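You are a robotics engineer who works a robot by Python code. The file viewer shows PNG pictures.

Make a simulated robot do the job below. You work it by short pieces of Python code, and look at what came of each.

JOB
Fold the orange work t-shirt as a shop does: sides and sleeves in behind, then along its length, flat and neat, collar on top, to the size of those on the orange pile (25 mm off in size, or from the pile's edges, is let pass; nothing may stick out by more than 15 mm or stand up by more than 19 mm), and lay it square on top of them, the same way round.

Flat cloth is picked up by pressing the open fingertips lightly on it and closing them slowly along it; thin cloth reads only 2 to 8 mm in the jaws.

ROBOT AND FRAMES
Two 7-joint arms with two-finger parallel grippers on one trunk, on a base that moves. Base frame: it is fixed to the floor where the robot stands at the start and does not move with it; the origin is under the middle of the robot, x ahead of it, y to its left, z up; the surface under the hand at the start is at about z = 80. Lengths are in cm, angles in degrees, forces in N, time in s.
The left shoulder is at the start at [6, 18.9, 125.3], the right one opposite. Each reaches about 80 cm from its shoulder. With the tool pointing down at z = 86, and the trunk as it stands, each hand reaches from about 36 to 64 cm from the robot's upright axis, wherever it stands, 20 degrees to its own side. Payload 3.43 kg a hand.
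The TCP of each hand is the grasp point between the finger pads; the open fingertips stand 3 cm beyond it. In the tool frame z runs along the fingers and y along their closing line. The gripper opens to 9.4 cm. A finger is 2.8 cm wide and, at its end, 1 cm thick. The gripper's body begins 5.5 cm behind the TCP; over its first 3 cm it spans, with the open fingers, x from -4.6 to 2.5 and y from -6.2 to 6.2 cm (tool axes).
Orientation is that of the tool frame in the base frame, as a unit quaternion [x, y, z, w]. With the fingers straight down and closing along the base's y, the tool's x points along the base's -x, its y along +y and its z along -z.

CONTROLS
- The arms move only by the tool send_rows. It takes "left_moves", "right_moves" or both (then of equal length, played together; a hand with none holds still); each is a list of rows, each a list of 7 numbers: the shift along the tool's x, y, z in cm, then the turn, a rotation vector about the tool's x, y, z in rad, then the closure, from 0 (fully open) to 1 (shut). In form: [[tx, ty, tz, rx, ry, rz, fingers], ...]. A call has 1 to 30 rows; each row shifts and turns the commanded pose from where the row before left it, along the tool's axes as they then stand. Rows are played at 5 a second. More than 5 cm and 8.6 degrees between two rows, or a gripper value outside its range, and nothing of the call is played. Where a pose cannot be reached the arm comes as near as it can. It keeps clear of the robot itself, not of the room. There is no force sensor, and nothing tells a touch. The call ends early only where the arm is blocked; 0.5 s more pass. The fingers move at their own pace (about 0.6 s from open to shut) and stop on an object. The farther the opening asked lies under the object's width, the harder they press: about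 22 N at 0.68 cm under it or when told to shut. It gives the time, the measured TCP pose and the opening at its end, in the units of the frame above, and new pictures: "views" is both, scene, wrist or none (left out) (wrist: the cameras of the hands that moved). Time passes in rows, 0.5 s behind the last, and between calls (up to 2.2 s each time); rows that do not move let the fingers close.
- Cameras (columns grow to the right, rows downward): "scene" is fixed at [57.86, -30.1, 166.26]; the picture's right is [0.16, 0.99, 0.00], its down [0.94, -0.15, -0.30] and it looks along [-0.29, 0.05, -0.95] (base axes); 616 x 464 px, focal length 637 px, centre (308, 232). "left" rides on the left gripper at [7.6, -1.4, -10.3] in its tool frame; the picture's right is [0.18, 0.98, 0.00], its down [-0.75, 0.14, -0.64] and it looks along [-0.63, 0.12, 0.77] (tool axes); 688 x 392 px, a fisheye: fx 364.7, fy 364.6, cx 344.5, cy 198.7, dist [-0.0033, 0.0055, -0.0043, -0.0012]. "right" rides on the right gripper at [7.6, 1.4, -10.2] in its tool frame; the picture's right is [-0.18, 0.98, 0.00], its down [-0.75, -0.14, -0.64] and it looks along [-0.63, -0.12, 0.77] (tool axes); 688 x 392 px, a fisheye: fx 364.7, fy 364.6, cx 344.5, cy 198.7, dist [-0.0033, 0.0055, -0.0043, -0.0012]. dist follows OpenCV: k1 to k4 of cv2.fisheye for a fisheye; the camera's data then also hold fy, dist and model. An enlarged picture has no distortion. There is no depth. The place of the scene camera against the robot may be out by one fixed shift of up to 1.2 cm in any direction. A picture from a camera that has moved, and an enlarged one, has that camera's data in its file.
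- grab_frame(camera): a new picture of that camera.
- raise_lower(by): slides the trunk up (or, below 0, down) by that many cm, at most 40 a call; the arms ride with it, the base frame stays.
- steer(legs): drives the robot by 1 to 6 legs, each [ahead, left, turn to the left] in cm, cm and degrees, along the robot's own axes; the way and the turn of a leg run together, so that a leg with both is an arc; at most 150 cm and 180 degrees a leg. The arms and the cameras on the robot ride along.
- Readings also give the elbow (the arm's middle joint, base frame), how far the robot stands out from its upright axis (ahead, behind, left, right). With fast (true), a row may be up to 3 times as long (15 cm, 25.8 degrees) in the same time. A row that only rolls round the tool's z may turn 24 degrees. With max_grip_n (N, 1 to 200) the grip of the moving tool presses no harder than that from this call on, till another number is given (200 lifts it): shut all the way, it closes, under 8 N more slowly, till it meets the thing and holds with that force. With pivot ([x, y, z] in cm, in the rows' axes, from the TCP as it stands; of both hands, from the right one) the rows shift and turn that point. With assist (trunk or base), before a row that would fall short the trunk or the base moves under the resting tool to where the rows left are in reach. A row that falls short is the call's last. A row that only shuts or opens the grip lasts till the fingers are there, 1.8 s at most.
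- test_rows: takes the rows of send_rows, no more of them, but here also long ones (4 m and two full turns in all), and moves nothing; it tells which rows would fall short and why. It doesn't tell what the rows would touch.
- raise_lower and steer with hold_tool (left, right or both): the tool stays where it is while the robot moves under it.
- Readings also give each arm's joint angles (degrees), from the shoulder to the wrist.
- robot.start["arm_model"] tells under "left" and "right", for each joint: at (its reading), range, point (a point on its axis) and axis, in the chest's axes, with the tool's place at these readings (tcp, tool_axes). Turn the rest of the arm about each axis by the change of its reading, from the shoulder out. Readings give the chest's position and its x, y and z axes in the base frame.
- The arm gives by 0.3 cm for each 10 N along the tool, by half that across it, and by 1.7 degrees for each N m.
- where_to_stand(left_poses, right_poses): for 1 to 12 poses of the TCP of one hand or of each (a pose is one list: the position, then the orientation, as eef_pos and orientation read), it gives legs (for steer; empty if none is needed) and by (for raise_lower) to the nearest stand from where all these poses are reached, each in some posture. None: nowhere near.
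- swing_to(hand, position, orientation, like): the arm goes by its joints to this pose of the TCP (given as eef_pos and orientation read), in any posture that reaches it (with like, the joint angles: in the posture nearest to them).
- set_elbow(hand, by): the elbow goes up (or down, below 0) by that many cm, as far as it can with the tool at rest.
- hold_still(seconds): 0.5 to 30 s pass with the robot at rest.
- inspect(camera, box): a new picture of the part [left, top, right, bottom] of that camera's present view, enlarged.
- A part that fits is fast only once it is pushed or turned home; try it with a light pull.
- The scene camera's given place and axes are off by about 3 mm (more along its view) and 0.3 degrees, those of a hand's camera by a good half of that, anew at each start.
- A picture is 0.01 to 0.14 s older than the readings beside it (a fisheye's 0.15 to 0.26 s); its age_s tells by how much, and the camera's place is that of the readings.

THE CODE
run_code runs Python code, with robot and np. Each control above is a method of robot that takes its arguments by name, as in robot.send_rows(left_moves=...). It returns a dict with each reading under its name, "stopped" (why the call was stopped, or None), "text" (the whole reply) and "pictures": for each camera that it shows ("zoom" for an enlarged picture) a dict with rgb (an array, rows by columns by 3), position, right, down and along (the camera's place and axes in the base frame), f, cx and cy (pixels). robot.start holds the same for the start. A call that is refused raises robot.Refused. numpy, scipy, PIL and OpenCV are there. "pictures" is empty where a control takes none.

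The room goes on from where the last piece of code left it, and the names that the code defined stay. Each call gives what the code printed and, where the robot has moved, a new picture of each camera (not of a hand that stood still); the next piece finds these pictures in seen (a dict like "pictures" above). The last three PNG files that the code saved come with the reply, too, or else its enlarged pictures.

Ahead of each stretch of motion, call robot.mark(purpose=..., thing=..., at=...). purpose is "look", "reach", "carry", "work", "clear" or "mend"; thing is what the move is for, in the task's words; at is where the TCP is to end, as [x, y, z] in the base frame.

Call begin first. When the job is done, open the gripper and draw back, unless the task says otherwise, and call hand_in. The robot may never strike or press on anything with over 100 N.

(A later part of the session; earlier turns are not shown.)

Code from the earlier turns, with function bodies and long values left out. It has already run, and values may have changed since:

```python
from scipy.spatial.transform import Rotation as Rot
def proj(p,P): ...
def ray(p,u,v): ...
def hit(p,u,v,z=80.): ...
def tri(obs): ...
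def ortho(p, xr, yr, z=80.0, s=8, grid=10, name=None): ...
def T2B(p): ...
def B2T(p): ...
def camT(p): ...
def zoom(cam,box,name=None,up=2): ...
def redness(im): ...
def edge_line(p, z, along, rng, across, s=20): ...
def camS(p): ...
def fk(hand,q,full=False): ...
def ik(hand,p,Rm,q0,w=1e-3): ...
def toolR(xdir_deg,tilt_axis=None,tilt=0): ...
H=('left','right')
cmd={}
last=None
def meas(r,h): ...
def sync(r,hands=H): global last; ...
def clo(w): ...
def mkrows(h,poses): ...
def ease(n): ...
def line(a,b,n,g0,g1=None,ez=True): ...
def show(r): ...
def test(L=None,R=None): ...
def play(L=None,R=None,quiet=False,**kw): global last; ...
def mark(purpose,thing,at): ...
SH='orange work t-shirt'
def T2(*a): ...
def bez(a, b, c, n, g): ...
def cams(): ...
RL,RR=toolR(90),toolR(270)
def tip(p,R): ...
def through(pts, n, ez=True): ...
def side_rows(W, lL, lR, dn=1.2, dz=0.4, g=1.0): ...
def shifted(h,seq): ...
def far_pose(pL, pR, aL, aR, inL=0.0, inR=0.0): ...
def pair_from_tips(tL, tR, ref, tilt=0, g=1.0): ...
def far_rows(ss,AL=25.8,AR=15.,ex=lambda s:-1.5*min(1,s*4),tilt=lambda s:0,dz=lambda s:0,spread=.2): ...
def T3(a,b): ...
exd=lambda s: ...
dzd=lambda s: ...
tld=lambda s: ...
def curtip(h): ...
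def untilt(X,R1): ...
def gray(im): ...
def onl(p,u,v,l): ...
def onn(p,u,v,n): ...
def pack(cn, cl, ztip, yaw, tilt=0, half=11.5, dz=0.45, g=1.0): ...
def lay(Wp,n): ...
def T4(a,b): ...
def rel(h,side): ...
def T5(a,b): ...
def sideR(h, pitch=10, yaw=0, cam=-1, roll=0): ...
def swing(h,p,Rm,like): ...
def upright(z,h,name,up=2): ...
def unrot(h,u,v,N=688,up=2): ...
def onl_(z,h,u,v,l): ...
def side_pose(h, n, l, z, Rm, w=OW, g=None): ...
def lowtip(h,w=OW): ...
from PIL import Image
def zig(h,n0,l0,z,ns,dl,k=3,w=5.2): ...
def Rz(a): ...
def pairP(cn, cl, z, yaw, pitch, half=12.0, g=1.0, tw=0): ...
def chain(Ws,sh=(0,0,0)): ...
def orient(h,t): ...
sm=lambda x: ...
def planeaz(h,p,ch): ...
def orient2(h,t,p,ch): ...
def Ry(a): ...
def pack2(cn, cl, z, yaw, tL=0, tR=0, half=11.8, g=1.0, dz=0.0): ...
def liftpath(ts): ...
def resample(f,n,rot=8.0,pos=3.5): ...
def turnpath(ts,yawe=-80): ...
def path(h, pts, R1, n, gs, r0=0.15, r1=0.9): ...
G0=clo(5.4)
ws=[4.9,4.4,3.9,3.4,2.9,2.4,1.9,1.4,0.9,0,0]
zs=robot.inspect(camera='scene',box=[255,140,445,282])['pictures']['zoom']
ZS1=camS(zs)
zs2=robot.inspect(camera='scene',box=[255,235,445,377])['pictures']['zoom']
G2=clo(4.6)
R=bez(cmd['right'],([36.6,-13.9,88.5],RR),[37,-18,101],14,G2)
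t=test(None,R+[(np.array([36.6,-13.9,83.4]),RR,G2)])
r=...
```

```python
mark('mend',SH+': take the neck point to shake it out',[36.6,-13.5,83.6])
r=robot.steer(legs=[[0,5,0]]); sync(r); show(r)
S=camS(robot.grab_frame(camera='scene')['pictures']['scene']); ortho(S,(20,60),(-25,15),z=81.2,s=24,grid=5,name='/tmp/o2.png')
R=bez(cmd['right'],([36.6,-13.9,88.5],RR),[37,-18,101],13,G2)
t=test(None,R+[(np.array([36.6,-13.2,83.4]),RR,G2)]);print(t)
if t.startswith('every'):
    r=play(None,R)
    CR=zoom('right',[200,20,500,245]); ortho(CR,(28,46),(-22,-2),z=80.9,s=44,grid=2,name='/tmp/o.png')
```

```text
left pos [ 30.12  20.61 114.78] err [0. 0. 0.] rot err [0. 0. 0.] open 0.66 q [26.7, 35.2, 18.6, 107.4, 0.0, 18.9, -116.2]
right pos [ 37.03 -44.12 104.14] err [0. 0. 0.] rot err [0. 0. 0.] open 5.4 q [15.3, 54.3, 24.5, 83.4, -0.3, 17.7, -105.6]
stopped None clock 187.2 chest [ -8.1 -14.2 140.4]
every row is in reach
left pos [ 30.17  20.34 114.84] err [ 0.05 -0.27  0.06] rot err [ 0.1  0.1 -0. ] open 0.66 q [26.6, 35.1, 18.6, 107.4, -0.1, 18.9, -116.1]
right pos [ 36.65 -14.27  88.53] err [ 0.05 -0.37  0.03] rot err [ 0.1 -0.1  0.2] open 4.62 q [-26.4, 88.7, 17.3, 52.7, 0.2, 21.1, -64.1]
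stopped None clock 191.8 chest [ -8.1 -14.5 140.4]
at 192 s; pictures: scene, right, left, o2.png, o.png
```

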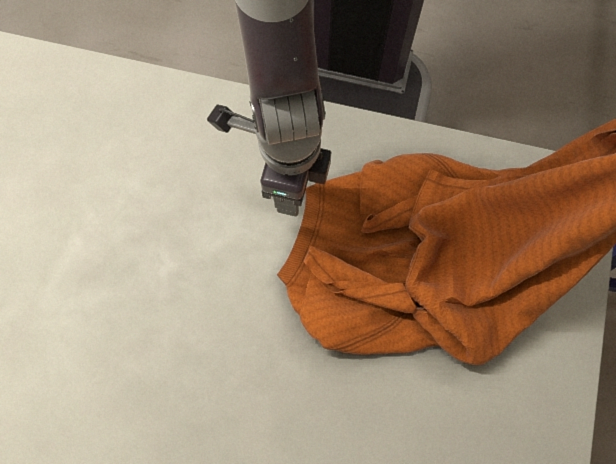

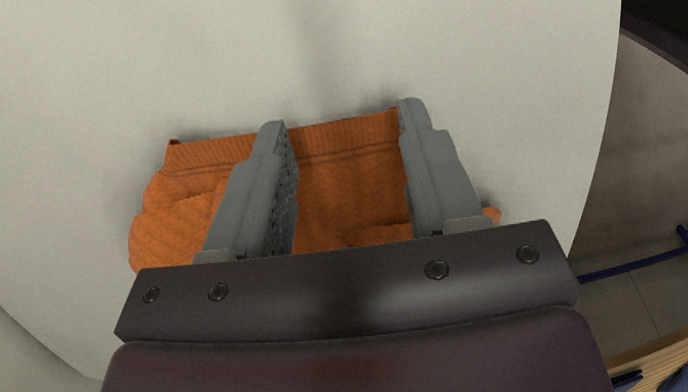

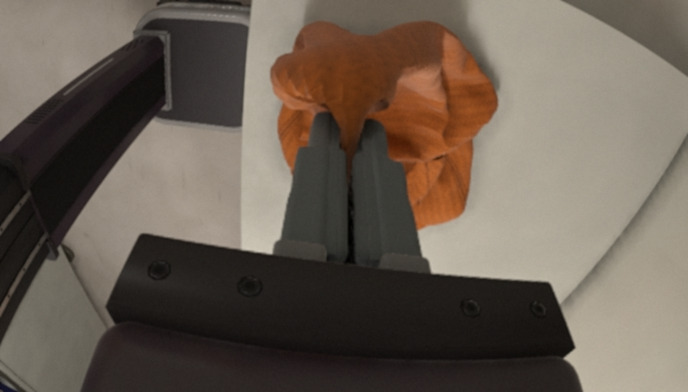

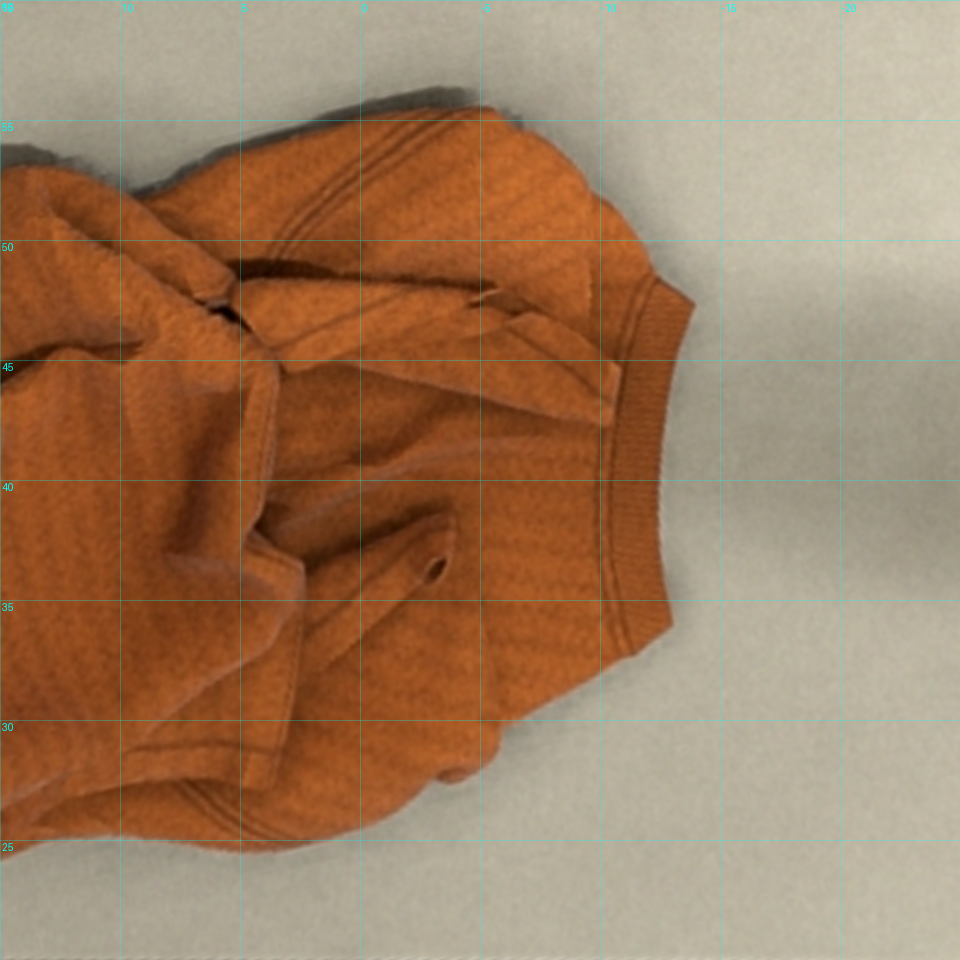

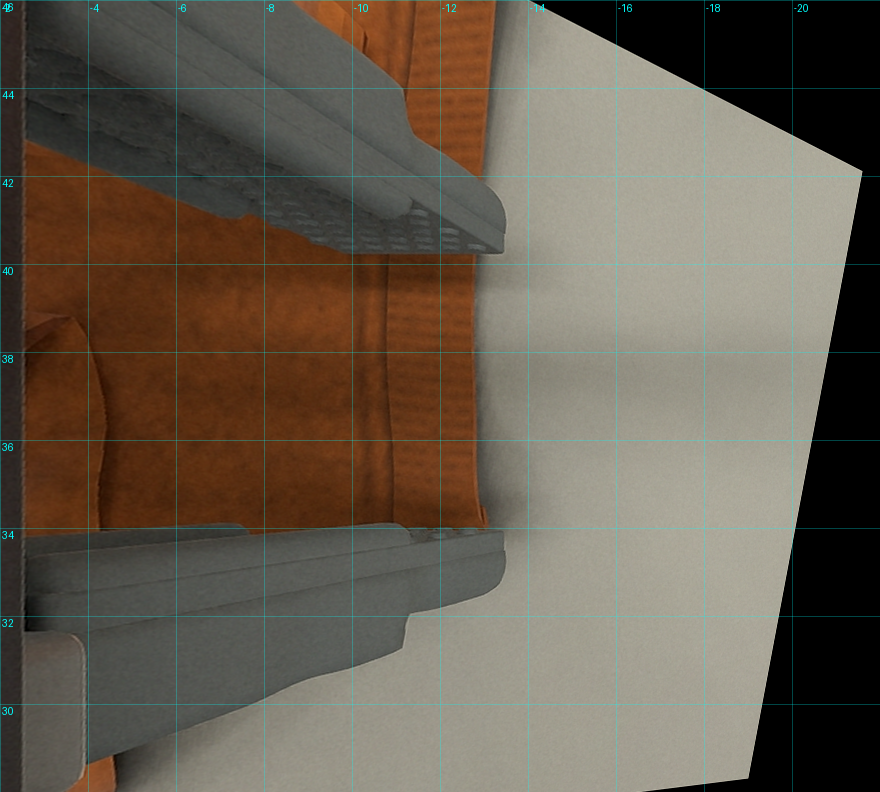

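```python
sync(last,('right',))
R=bez(cmd['right'],([34.6,-8.7,83.6],RR),[34.8,-8.9,87.5],8,G2)
t=test(None,R);print(t)
if t.startswith('every'):
    r=play(None,R)
    eR=meas(r,'right')[0][2]-cmd['right'][0][2]; print(eR)
    zr=zoom('right',[220,20,460,200],'/tmp/z1.png',1)
```

```text
every row is in reach
left pos [ 30.06  20.3  114.88] err [-0.07 -0.31  0.1 ] rot err [ 0.1  0.1 -0. ] open 0.66 q [26.6, 35.3, 18.6, 107.3, -0.1, 18.9, -116.0]
right pos [34.61 -8.67 84.05] err [0.01 0.03 0.45] rot err [0.2 0.1 0. ] open 4.59 q [-34.0, 105.3, 8.6, 37.2, 0.4, 28.7, -56.8]
stopped None clock 193.7 chest [ -8.3 -14.5 140.4]
0.45000000000000284
at 194 s; pictures: scene, right, z1.png
```

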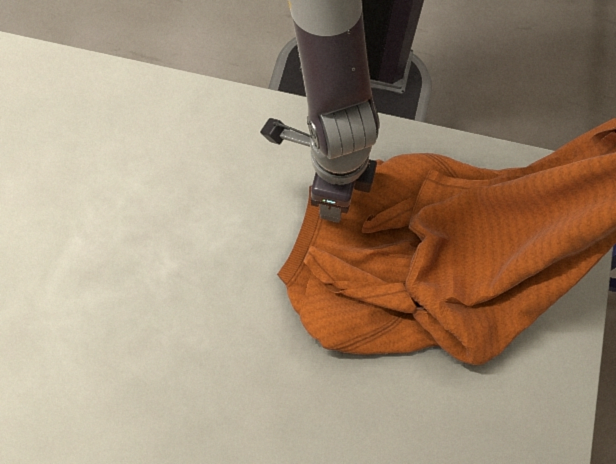

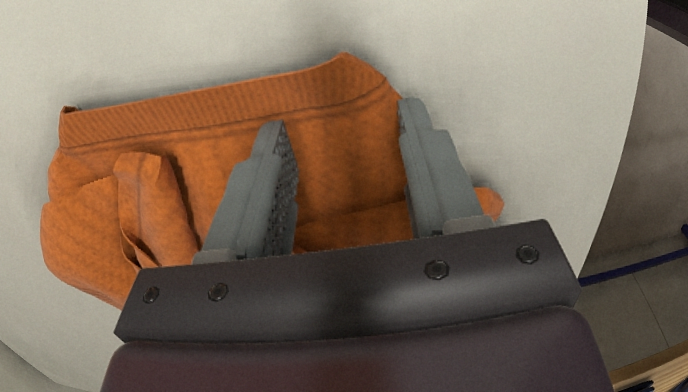

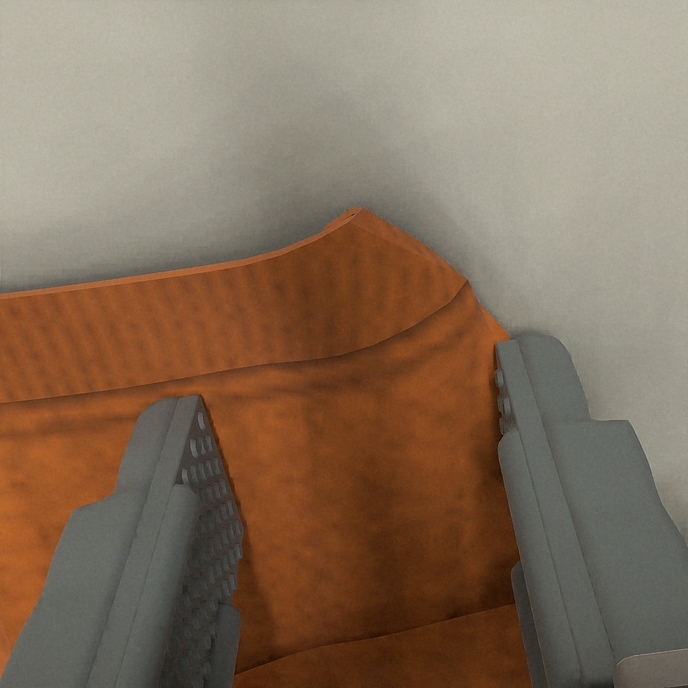

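```python
ws=[4.1,3.6,3.1,2.6,2.1,1.6,1.1,0.6,0,0]
r=play(None,shifted('right',[([0,0,.15],w) for w in ws]))
if r['right_opening']>.2:
    sync(r,('left',))
    tl,tr=curtip('left'),curtip('right')
    L=path('left',[[29,20,118],[27,18.5,126],[25,17,130]],RL,24,[1.])
    R=path('right',[tr+[-.3,-1,5],[32,-21,100],[28,-36,118],[25,-45,130]],RR,24,[1.])
    print(max(np.linalg.norm(a[0]-b[0]) for a,b in zip(L,R)))
    t=test(L,R);print(t)
    if t.startswith('every'):
        mark('mend',SH+': let it hang open',R[-1][0])
        r=play(L,R)
        zl=zoom('left',[140,0,550,230],'/tmp/z1.png',1); zr=zoom('right',[140,0,550,230],'/tmp/z2.png',1)
```

```text
left pos [ 30.1   20.36 114.86] err [-0.03 -0.25  0.08] rot err [ 0.1  0.1 -0. ] open 0.66 q [26.5, 35.3, 18.6, 107.3, -0.2, 19.0, -116.0]
right pos [34.66 -8.61 84.07] err [0.06 0.09 0.32] rot err [ 0.3 -0.1 -0.4] open 0.63 q [-33.9, 105.0, 8.9, 37.5, 0.7, 28.2, -56.6]
stopped None clock 200.5 chest [ -8.2 -14.4 140.4]
62.0
every row is in reach
left pos [ 24.97  16.7  133.02] err [-0.03 -0.3   0.02] rot err [-0.3  0.2  0.3] open 0.66 q [25.0, 5.3, 9.2, 121.7, 0.2, 44.0, -114.6]
right pos [ 24.7  -45.18 132.93] err [-0.3  -0.18 -0.07] rot err [ 0.7 -0.2 -0.4] open 0.48 q [23.5, -0.3, 18.1, 117.6, 1.0, 44.6, -114.0]
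stopped None clock 205.7 chest [ -8.3 -14.6 140.4]
at 206 s; pictures: scene, right, left, z1.png, z2.png
```

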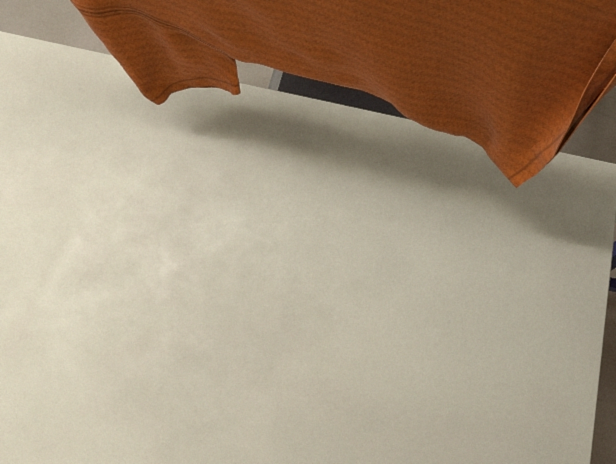

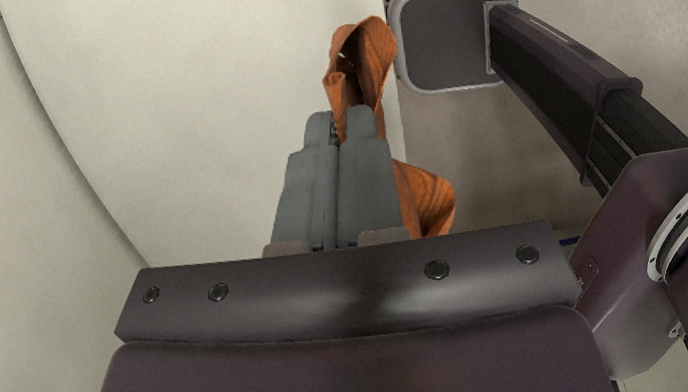

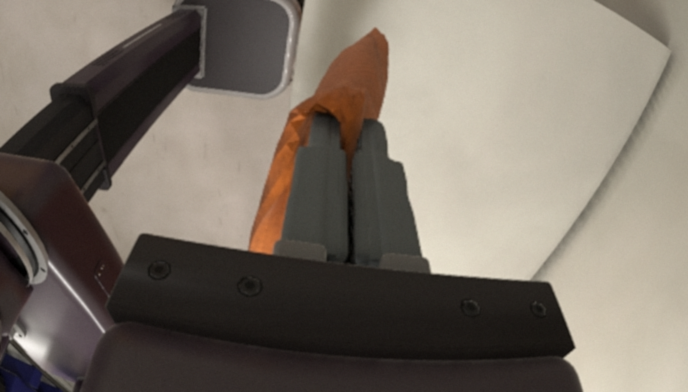

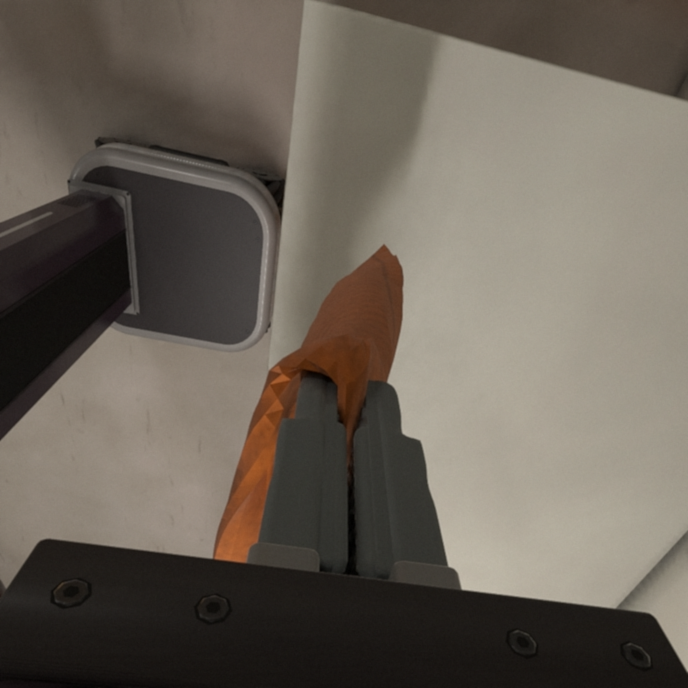

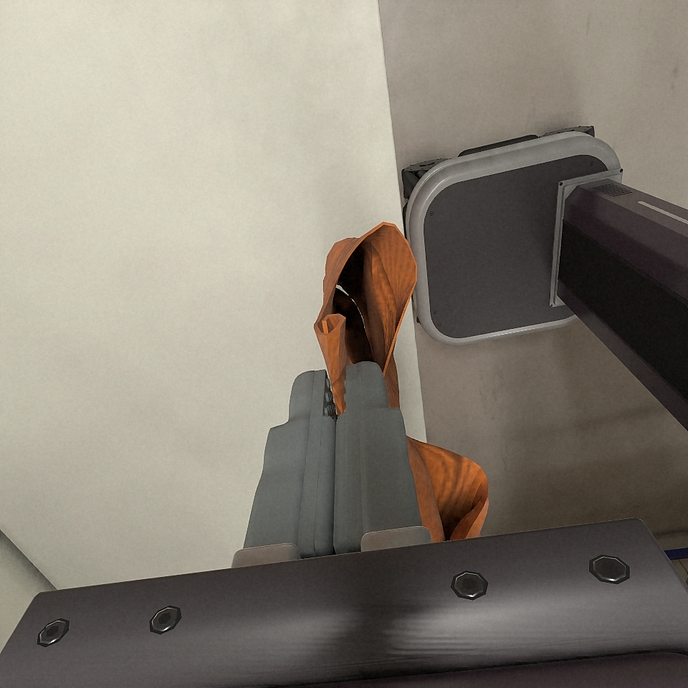

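```python
C=cams()
def onn(p,u,v,n):
    d=ray(p,u,v); o=np.array(p['position']); return o+d*(n-o[0])/d[0]
for uv in ((160,103),(240,93),(236,58),(517,187),(400,120)): print(uv,onn(C['scene'],*uv,25).round(1))
print('hem corner',tri([(C['scene'],517,187),(zl,385,245)]))
for uv in ((486,490),(440,450),(385,225)):
    d=ray(zr,*uv); print(uv,np.array(zr['position']).round(1),d.round(2))
def wide(nL,nR,h,tilt,lL=17.2,lR=-45.4,dzR=.4,g=1.):
    return pair_from_tips(np.array([nL,lL,80+h]),np.array([nR,lR,80+h+dzR]),np.array([0,1.,0]),tilt,g)
LR=[wide(*w) for w in ([27,27,46,-3],[35,34,38,-10],[44,42,30,-15],[51,48,35,-22],[57,54,17,-30])]
print(test([a for a,b in LR],[b for a,b in LR]))
```

```text
(160, 103) [ 25.  -38.1  79.3]
(240, 93) [ 25.  -24.5  87.8]
(236, 58) [ 25.  -24.1  96.6]
(517, 187) [25.  17.4 77.1]
(400, 120) [25.  -2.3 89.8]
hem corner (array([30.39431362, 13.49922568, 89.94139097]), [array([-4.3, -5.1]), array([ 6.7, -6. ])])
(486, 490) [ 23.2 -52.9 143. ] [-0.16  0.67 -0.72]
(440, 450) [ 23.2 -52.9 143. ] [-0.08  0.61 -0.79]
(385, 225) [ 23.2 -52.9 143. ] [-0.04  0.22 -0.98]
every row is in reach
at 207 s; pictures: scene
```

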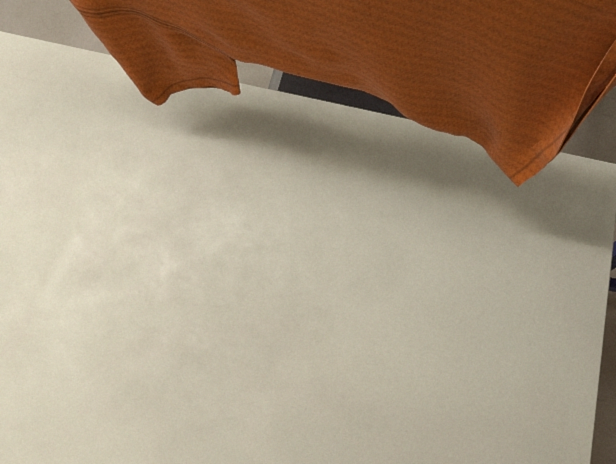

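```python
C={k:camT(robot.grab_frame(camera=k)['pictures'][k]) for k in H}
a=ortho(C['left'],(-100,30),(-80,50),z=0,s=5,grid=20); b=ortho(C['right'],(-100,30),(-80,50),z=0,s=5,grid=20)
Image.fromarray(np.hstack([a,b])).save('/tmp/o.png')
print(last['stands out'])
```

```text
[39.0, 26.0, 42.0, 41.0]
at 207 s; pictures: o.png
```

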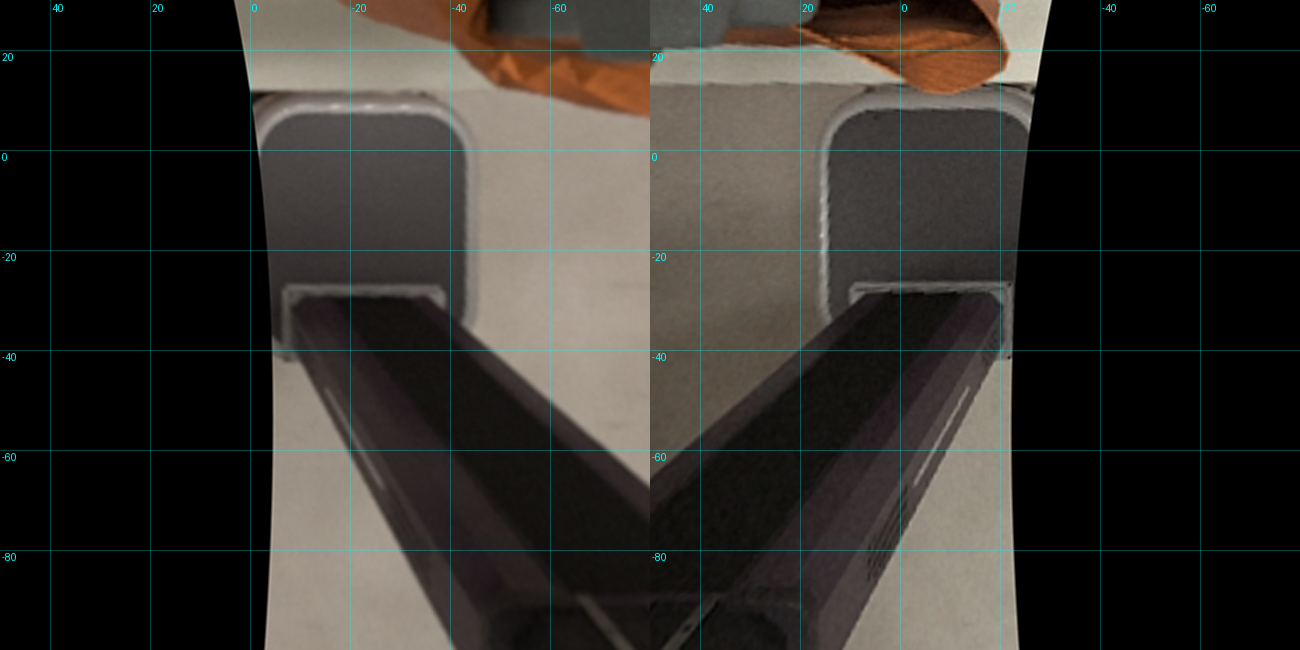

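```python
mark('mend',SH+': spread it on the table again',[64,-45.4,87])
r=robot.steer(legs=[[-13,0,0]]); sync(r); show(r)
if not r['stopped']:
    r=robot.raise_lower(by=-15); sync(r); show(r)
if not r['stopped']:
    r=robot.steer(legs=[[25,0,0]]); sync(r); show(r); print(r['robot x, y, heading'])
tl,tr=curtip('left'),curtip('right'); print(tl,tr)
```

```text
left pos [ 11.69  16.76 133.16] err [0. 0. 0.] rot err [0. 0. 0.] open 0.66 q [25.0, 5.1, 9.2, 121.9, 0.2, 43.9, -115.0]
right pos [ 11.44 -45.1  133.03] err [0. 0. 0.] rot err [0. 0. 0.] open 0.48 q [23.4, -0.3, 18.1, 117.7, 0.9, 44.7, -113.8]
stopped None clock 208.5 chest [-21.6 -14.6 140.4]
left pos [ 12.03  16.69 118.16] err [0. 0. 0.] rot err [0. 0. 0.] open 0.66 q [25.1, 5.0, 9.2, 121.9, 0.7, 44.1, -115.4]
right pos [ 11.71 -44.99 117.99] err [0. 0. 0.] rot err [0. 0. 0.] open 0.48 q [23.5, -0.6, 18.4, 117.6, 1.2, 44.9, -114.1]
stopped None clock 211.1 chest [-21.2 -14.6 125.4]
left pos [ 37.04  16.38 118.14] err [0. 0. 0.] rot err [0. 0. 0.] open 0.66 q [25.1, 5.0, 9.2, 121.9, 0.7, 44.1, -115.3]
right pos [ 36.46 -45.3  117.95] err [0. 0. 0.] rot err [0. 0. 0.] open 0.48 q [23.6, -0.6, 18.4, 117.7, 1.2, 44.8, -114.2]
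stopped None clock 213.7 chest [  3.7 -14.7 125.4]
[-2.0, -15.1, -22.9]
[ 37.03202929  16.35016826 115.14017405] [ 36.46098676 -45.24978547 114.95039008]
at 214 s; pictures: scene, right, left
```

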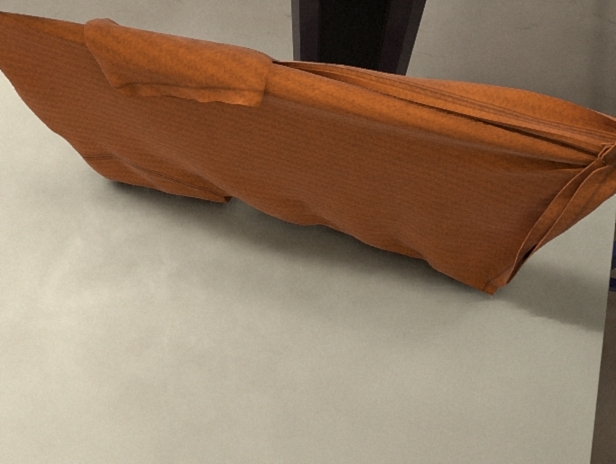

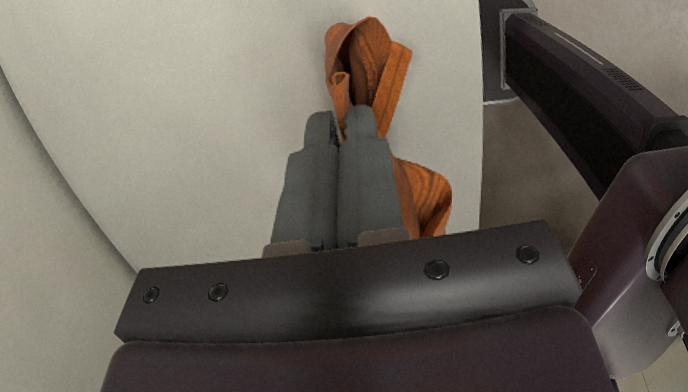

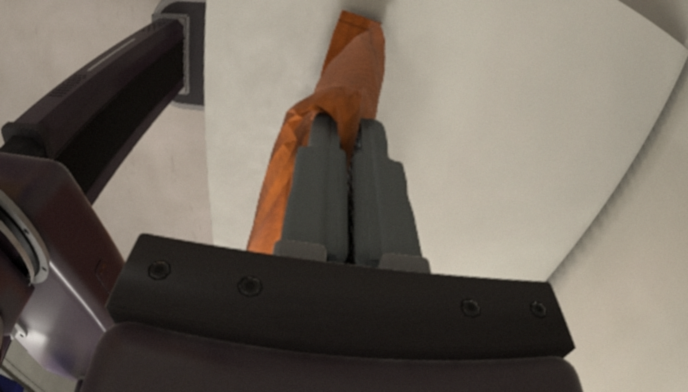

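```python
W=through([[tl[0],tr[0],35,0],[46,45,27.5,-10],[56,54.5,19,-23],[66,63.5,10.5,-36],[74,71,4,-46]],20,)
LR=[wide(*w,lL=16.6,lR=-45.7) for w in W]; L=[a for a,b in LR];R=[b for a,b in LR]
t=test(L,R);print(t)
if t.startswith('every'):
    mark('mend',SH+': spread it on the table again',R[-1][0])
    r=play(L,R)
    S=camS(robot.grab_frame(camera='scene')['pictures']['scene']); ortho(S,(14,76),(-60,26),z=80.7,s=14,grid=5,name='/tmp/o.png')
```

```text
right hand would fall short: row 20 (row 20: joint 4, 7 at its end (1 is at the shoulder); short by 1.3 cm and 2.0 degrees; another posture of the arm reaches the last pose; with assist the robot looks for a place from which the rows are in reach)
at 216 s; pictures: scene
```

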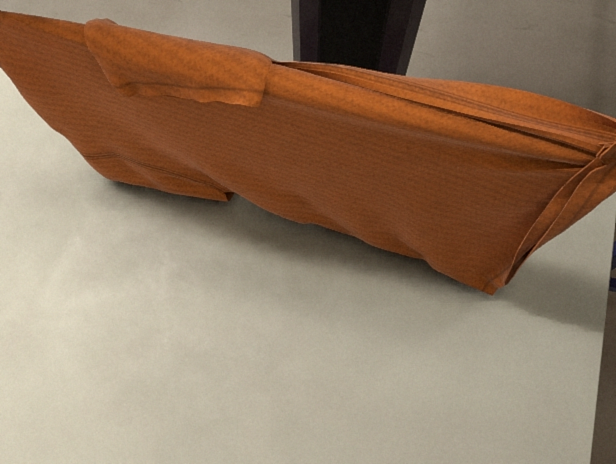

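```python
chest=B2T(last['chest position'])
def lean(h,p,R0,ang):
    # lean the fingers away from the shoulder, in the arm's own plane
    az=np.radians(planeaz(h,p,chest)); ax=np.array([np.sin(az),-np.cos(az),0])
    return Rot.from_rotvec(ax*np.radians(ang)).as_matrix()@R0
def wide2(nL,nR,h,ang,lL=16.6,lR=-45.7,dzR=.4,g=1.):
    a=np.array([nL,lL,80+h]); b=np.array([nR,lR,80+h+dzR]); d=a-b; M=Rz(np.degrees(np.arctan2(-d[0],d[1])))
    return (*tip(a,lean('left',a,M@RL,ang)),g),(*tip(b,lean('right',b,M@RR,ang)),g)
for amax in (30,38,46):
    W=through([[tl[0],tr[0],35,0],[46,45,27.5,.2*amax],[56,54.5,19,.5*amax],[66,63.5,10.5,.78*amax],[74,71,4,amax]],20)
    LR=[wide2(*w) for w in W]; L=[a for a,b in LR];R=[b for a,b in LR]
    t=test(L,R);print(amax,t)
    if t.startswith('every'): break
if t.startswith('every'):
    mark('mend',SH+': spread it on the table again',R[-1][0])
    r=play(L,R)
    S=camS(robot.grab_frame(camera='scene')['pictures']['scene']); ortho(S,(14,76),(-60,26),z=80.7,s=14,grid=5,name='/tmp/o.png')
```

```text
30 every row is in reach
left pos [72.63 16.21 86.66] err [ 0.1  -0.1   0.06] rot err [-0.4  0.1  0.2] open 0.63 q [11.5, 91.0, 2.5, 40.1, 1.1, 16.4, -104.4]
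right pos [ 69.58 -45.42  87.05] err [ 0.05 -0.01  0.05] rot err [ 0.1  0.1 -0.2] open 0.48 q [10.7, 79.0, 14.5, 48.0, 0.7, 8.5, -98.9]
stopped None clock 220.2 chest [  4.  -14.7 125.4]
at 220 s; pictures: scene, right, left, o.png
```

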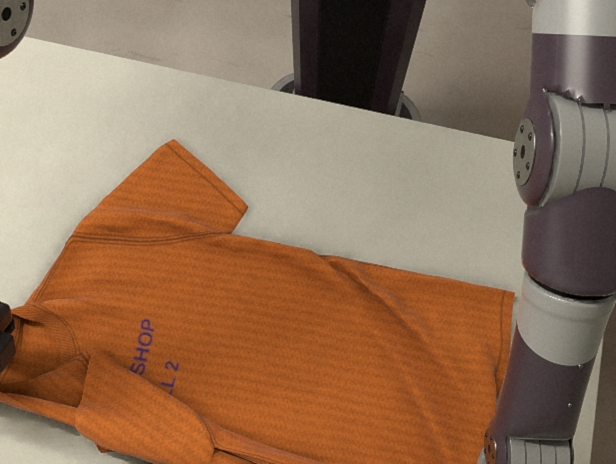

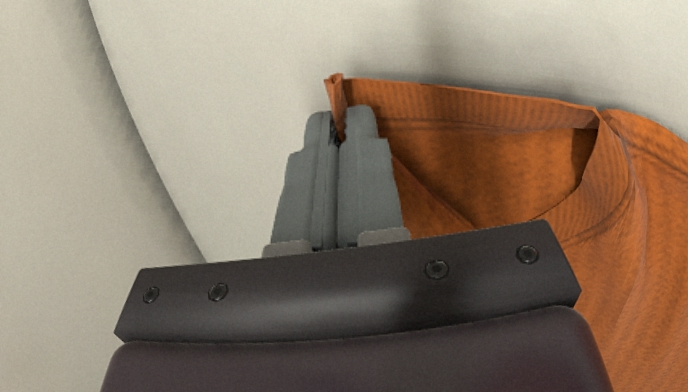

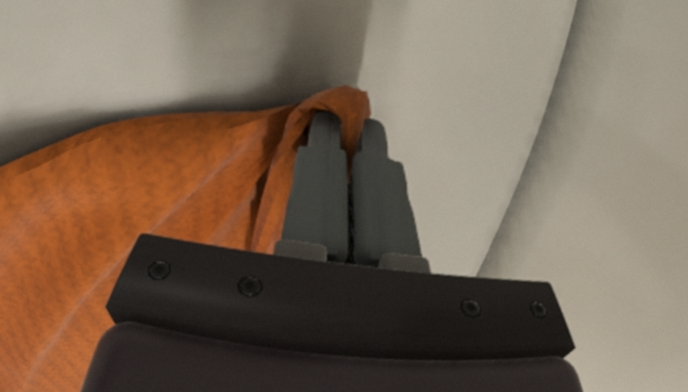

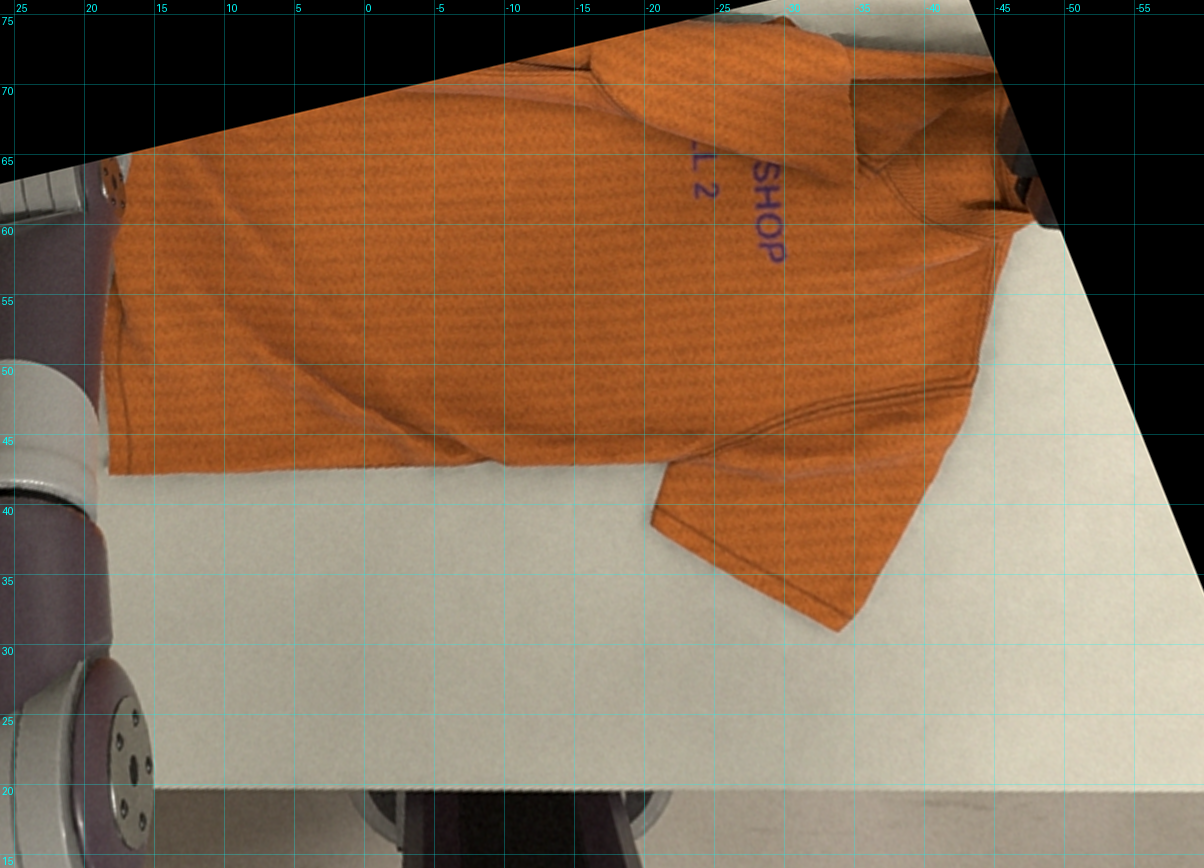

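```python
for nL,ang in ((78,44),(77,42),(76,40)):
    W=through([[74,71,4,30],[nL,71.5,3.2,ang]],6)
    L=[wide2(*w)[0] for w in W]
    t=test(L);print(nL,t)
    if t.startswith('every'): break
if t.startswith('every'):
    r=play(L)
    S=camS(robot.grab_frame(camera='scene')['pictures']['scene']); ortho(S,(24,76),(-60,26),z=80.7,s=14,grid=5,name='/tmp/o.png')
```

```text
78 every row is in reach
left pos [76.19 16.02 85.39] err [ 0.25 -0.21  0.03] rot err [-0.2  0.4 -0.3] open 0.63 q [10.8, 101.9, -0.1, 29.2, 4.3, 5.5, -110.5]
right pos [ 69.61 -45.42  87.05] err [ 0.08 -0.01  0.05] rot err [ 0.1 -0.  -0.2] open 0.48 q [10.7, 79.0, 14.5, 48.0, 0.6, 8.4, -98.8]
stopped None clock 221.8 chest [  4.  -14.7 125.4]
at 222 s; pictures: scene, left, o.png
```

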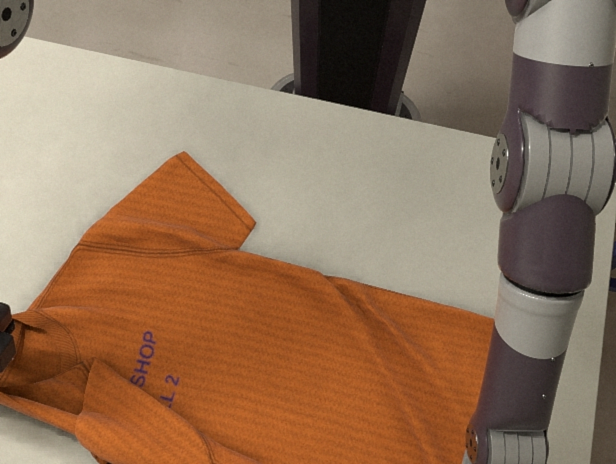

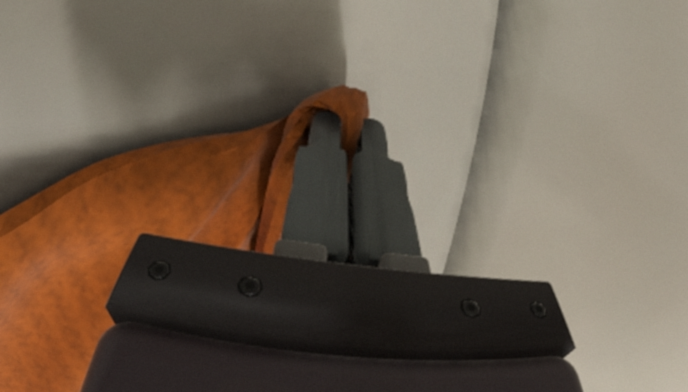

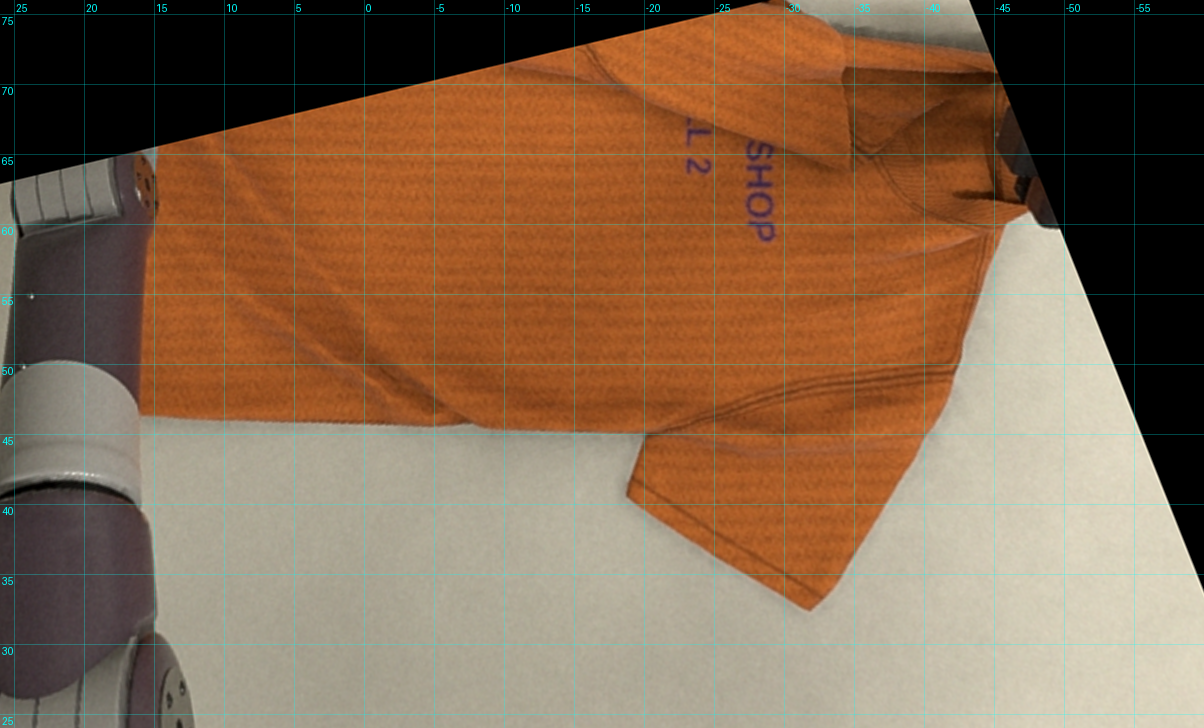

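```python
tl,tr=curtip('left'),curtip('right')
oL=[(cmd['left'][0]+[0,0,dz],cmd['left'][1],clo(w)) for w,dz in ((2.2,.4),(3.8,1.0))]
oR=[(cmd['right'][0]+[0,0,dz],cmd['right'][1],clo(w)) for w,dz in ((2.2,.2),(3.8,.5))]
def after(h,rows,f):
    keep=cmd[h]; cmd[h]=rows[-1][:2]
    try: return rows+f()
    finally: cmd[h]=keep
L=after('left',oL,lambda:path('left',[tl+[-1,.8,5],[71,18,92],[62,18.5,94],[57,18,91]],RL,14,[clo(4.6),G0],.1,.95))
R=after('right',oR,lambda:path('right',[tr+[-.6,-.6,4],[66,-46,92],[60,-45,94],[56,-44,91.4]],RR,14,[clo(4.6),G0],.1,.95))
t=test(L,R);print(t)
if t.startswith('every'):
    mark('reach',SH,[56.3,-41,83.6])
    r=play(L,R)
    C={k:camT(robot.grab_frame(camera=k)['pictures'][k]) for k in H}
    a=ortho(C['left'],(36,82),(-6,26),z=80.5,s=20,grid=2); b=ortho(C['right'],(36,82),(-54,-22),z=80.9,s=20,grid=2)
    Image.fromarray(np.hstack([a,b])).save('/tmp/o2.png')
    S=camS(robot.grab_frame(camera='scene')['pictures']['scene']); ortho(S,(24,76),(-60,26),z=80.5,s=14,grid=5,name='/tmp/o.png')
```

```text
every row is in reach
left pos [57.17 18.12 94.07] err [0.17 0.12 0.07] rot err [ 0.3 -0.2  0. ] open 5.43 q [16.9, 61.0, 12.4, 69.9, -0.2, 36.3, -106.1]
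right pos [ 56.05 -44.03  94.35] err [ 0.05 -0.03 -0.05] rot err [-0.1 -0.1  0.1] open 5.37 q [12.2, 55.4, 19.1, 71.1, 0.0, 34.3, -102.7]
stopped None clock 226.4 chest [  3.9 -14.7 125.4]
at 226 s; pictures: scene, right, left, o2.png, o.png
```

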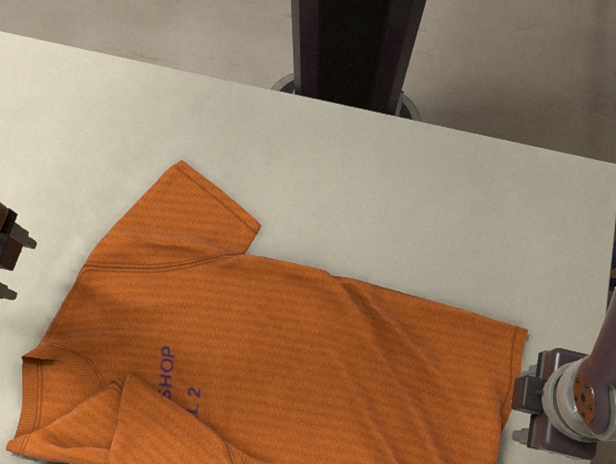

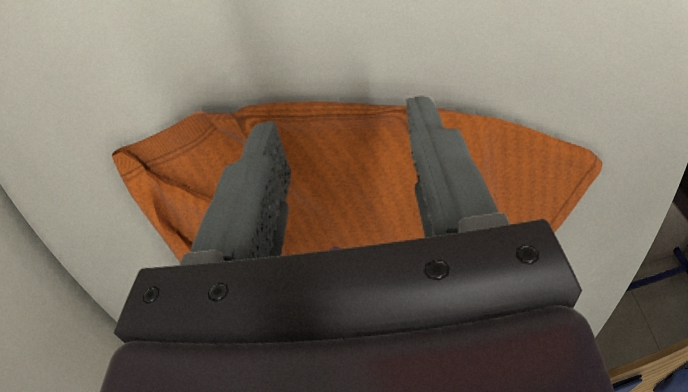

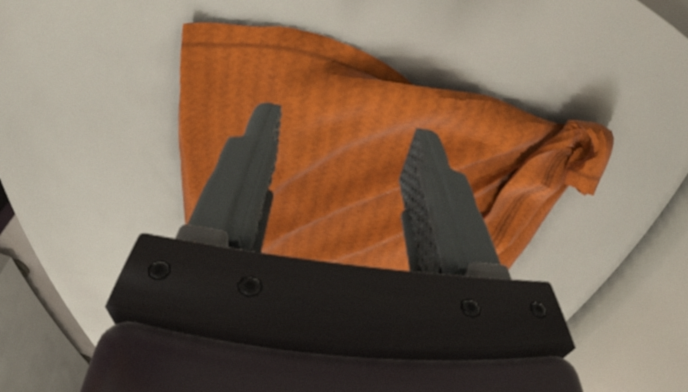

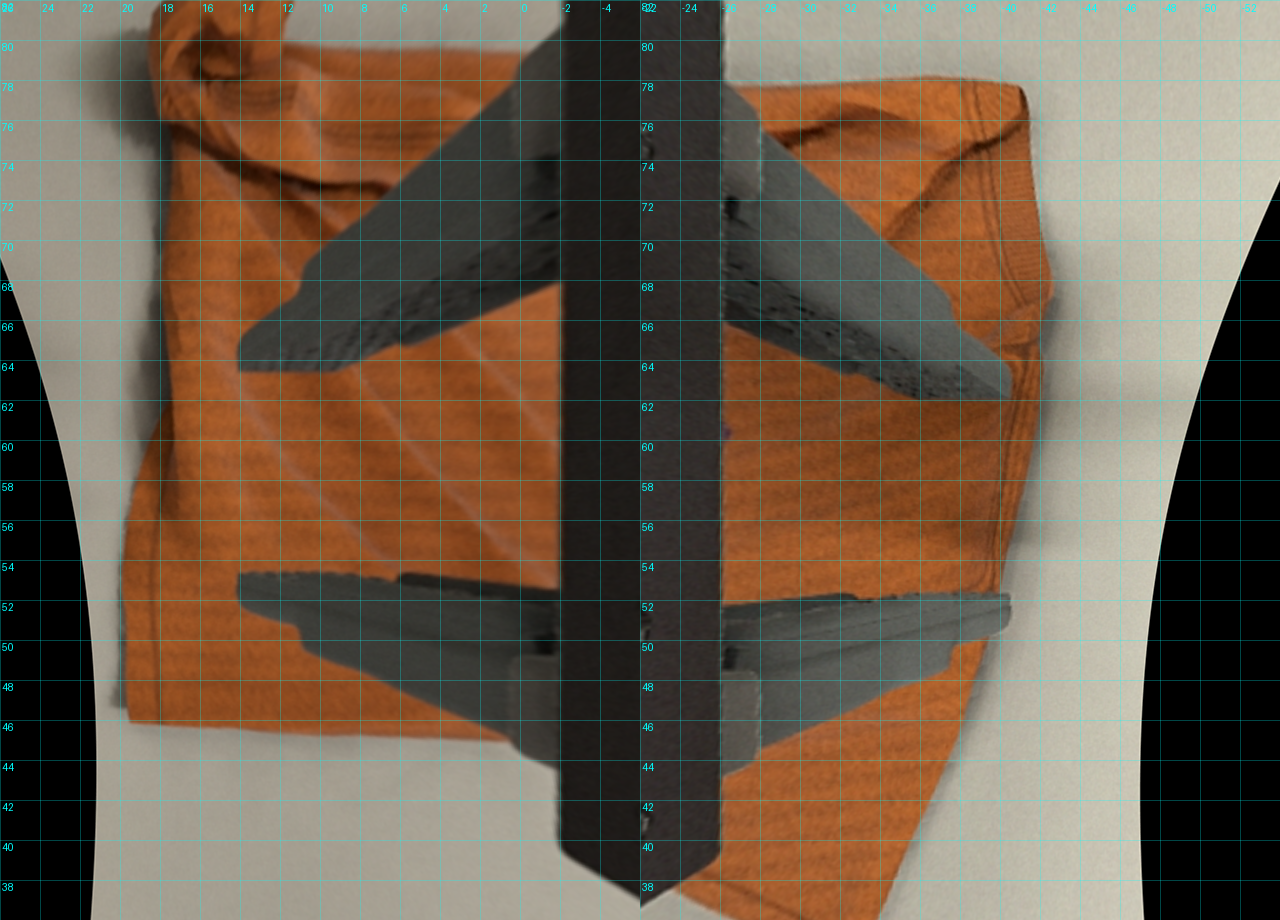

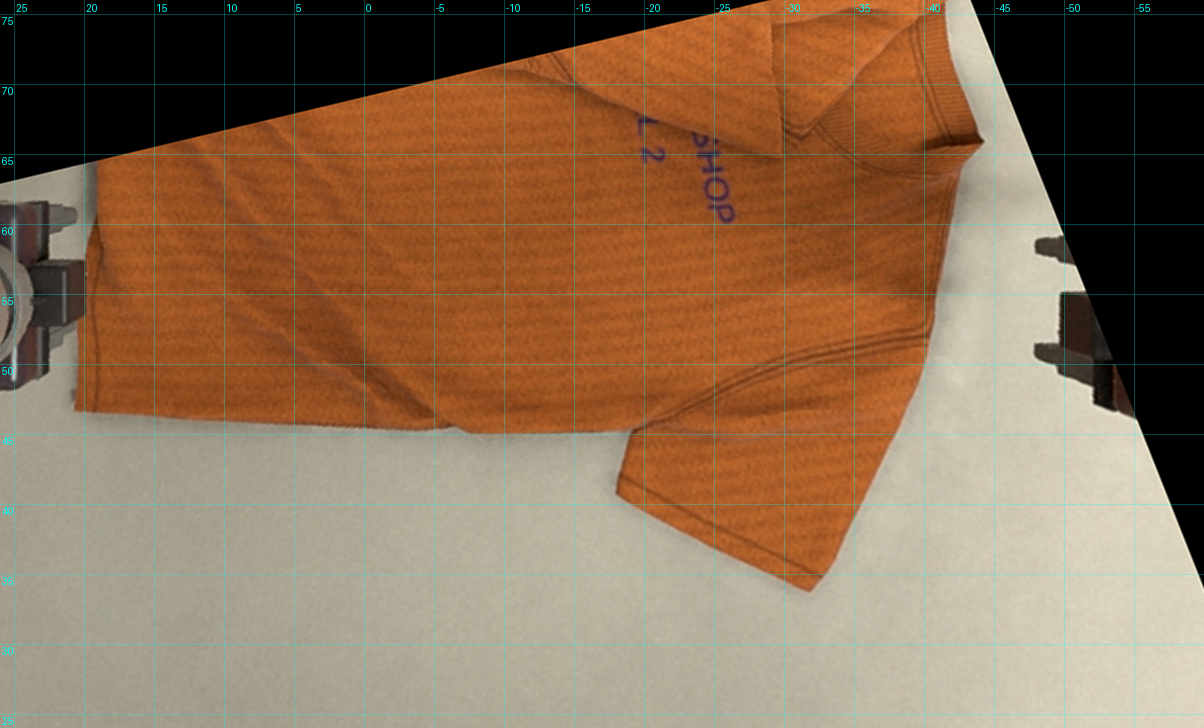

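```python
names=[k for k,v in globals().items() if isinstance(v,dict) and ('rgb' in v or any(isinstance(x,dict) and 'rgb' in x for x in v.values()))]
print(names)
S0=camS(robot.start['pictures']['scene']) if 'pictures' in robot.start else None
print(robot.start.keys())
ortho(S0,(18,78),(-62,22),z=80.5,s=15,grid=5,name='/tmp/o0.png')
zs=robot.inspect(camera='scene',box=[0,150,330,398])['pictures']['zoom']; ZA=camS(zs); ortho(ZA,(30,74),(-48,-4),z=80.5,s=24,grid=2,name='/tmp/o1.png')
zs=robot.inspect(camera='scene',box=[300,250,580,461])['pictures']['zoom']; ZB=camS(zs); ortho(ZB,(40,72),(-12,24),z=80.5,s=30,grid=2,name='/tmp/o2.png');
```

```text
['seen', 'P0', 'sc', 'P1', 'P0T', 'z1', 'zl', 'z0', 'z2', 'z3', 'P3', 'P4', 'zr', 'zl_', 'P5', 'S0', 'P6', 'S1', 'C', 'zs', 'zsT', 'z4', 'z5', 'z6', 'z7', 'S2', 'S3', 'S4', 'za', 'zb', 'S5', 'C6', 'S6', 'zs2', 'zp', 'zq', 'C7', 'C8', 'C9', 'C10', 'zR10', 'zL10', 'zc', 'zd', 'C11', 'zL11', 'zR11', 'zL12', 'zR12', 'zL13', 'zR13', 'S', 'CL', 'ZS1', 'CR']
dict_keys(['stopped', 'text', 'clock', 'left_eef_pos', 'left_orientation', 'left_opening', 'left_joint angles', 'left_elbow', 'right_eef_pos', 'right_orientation', 'right_opening', 'right_joint angles', 'right_elbow', 'trunk travel left (down, up)', 'robot x, y, heading', 'stands out', 'chest position', 'chest axes', 'pictures', 'arm_model'])
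at 226 s; pictures: o0.png, o1.png, o2.png
```

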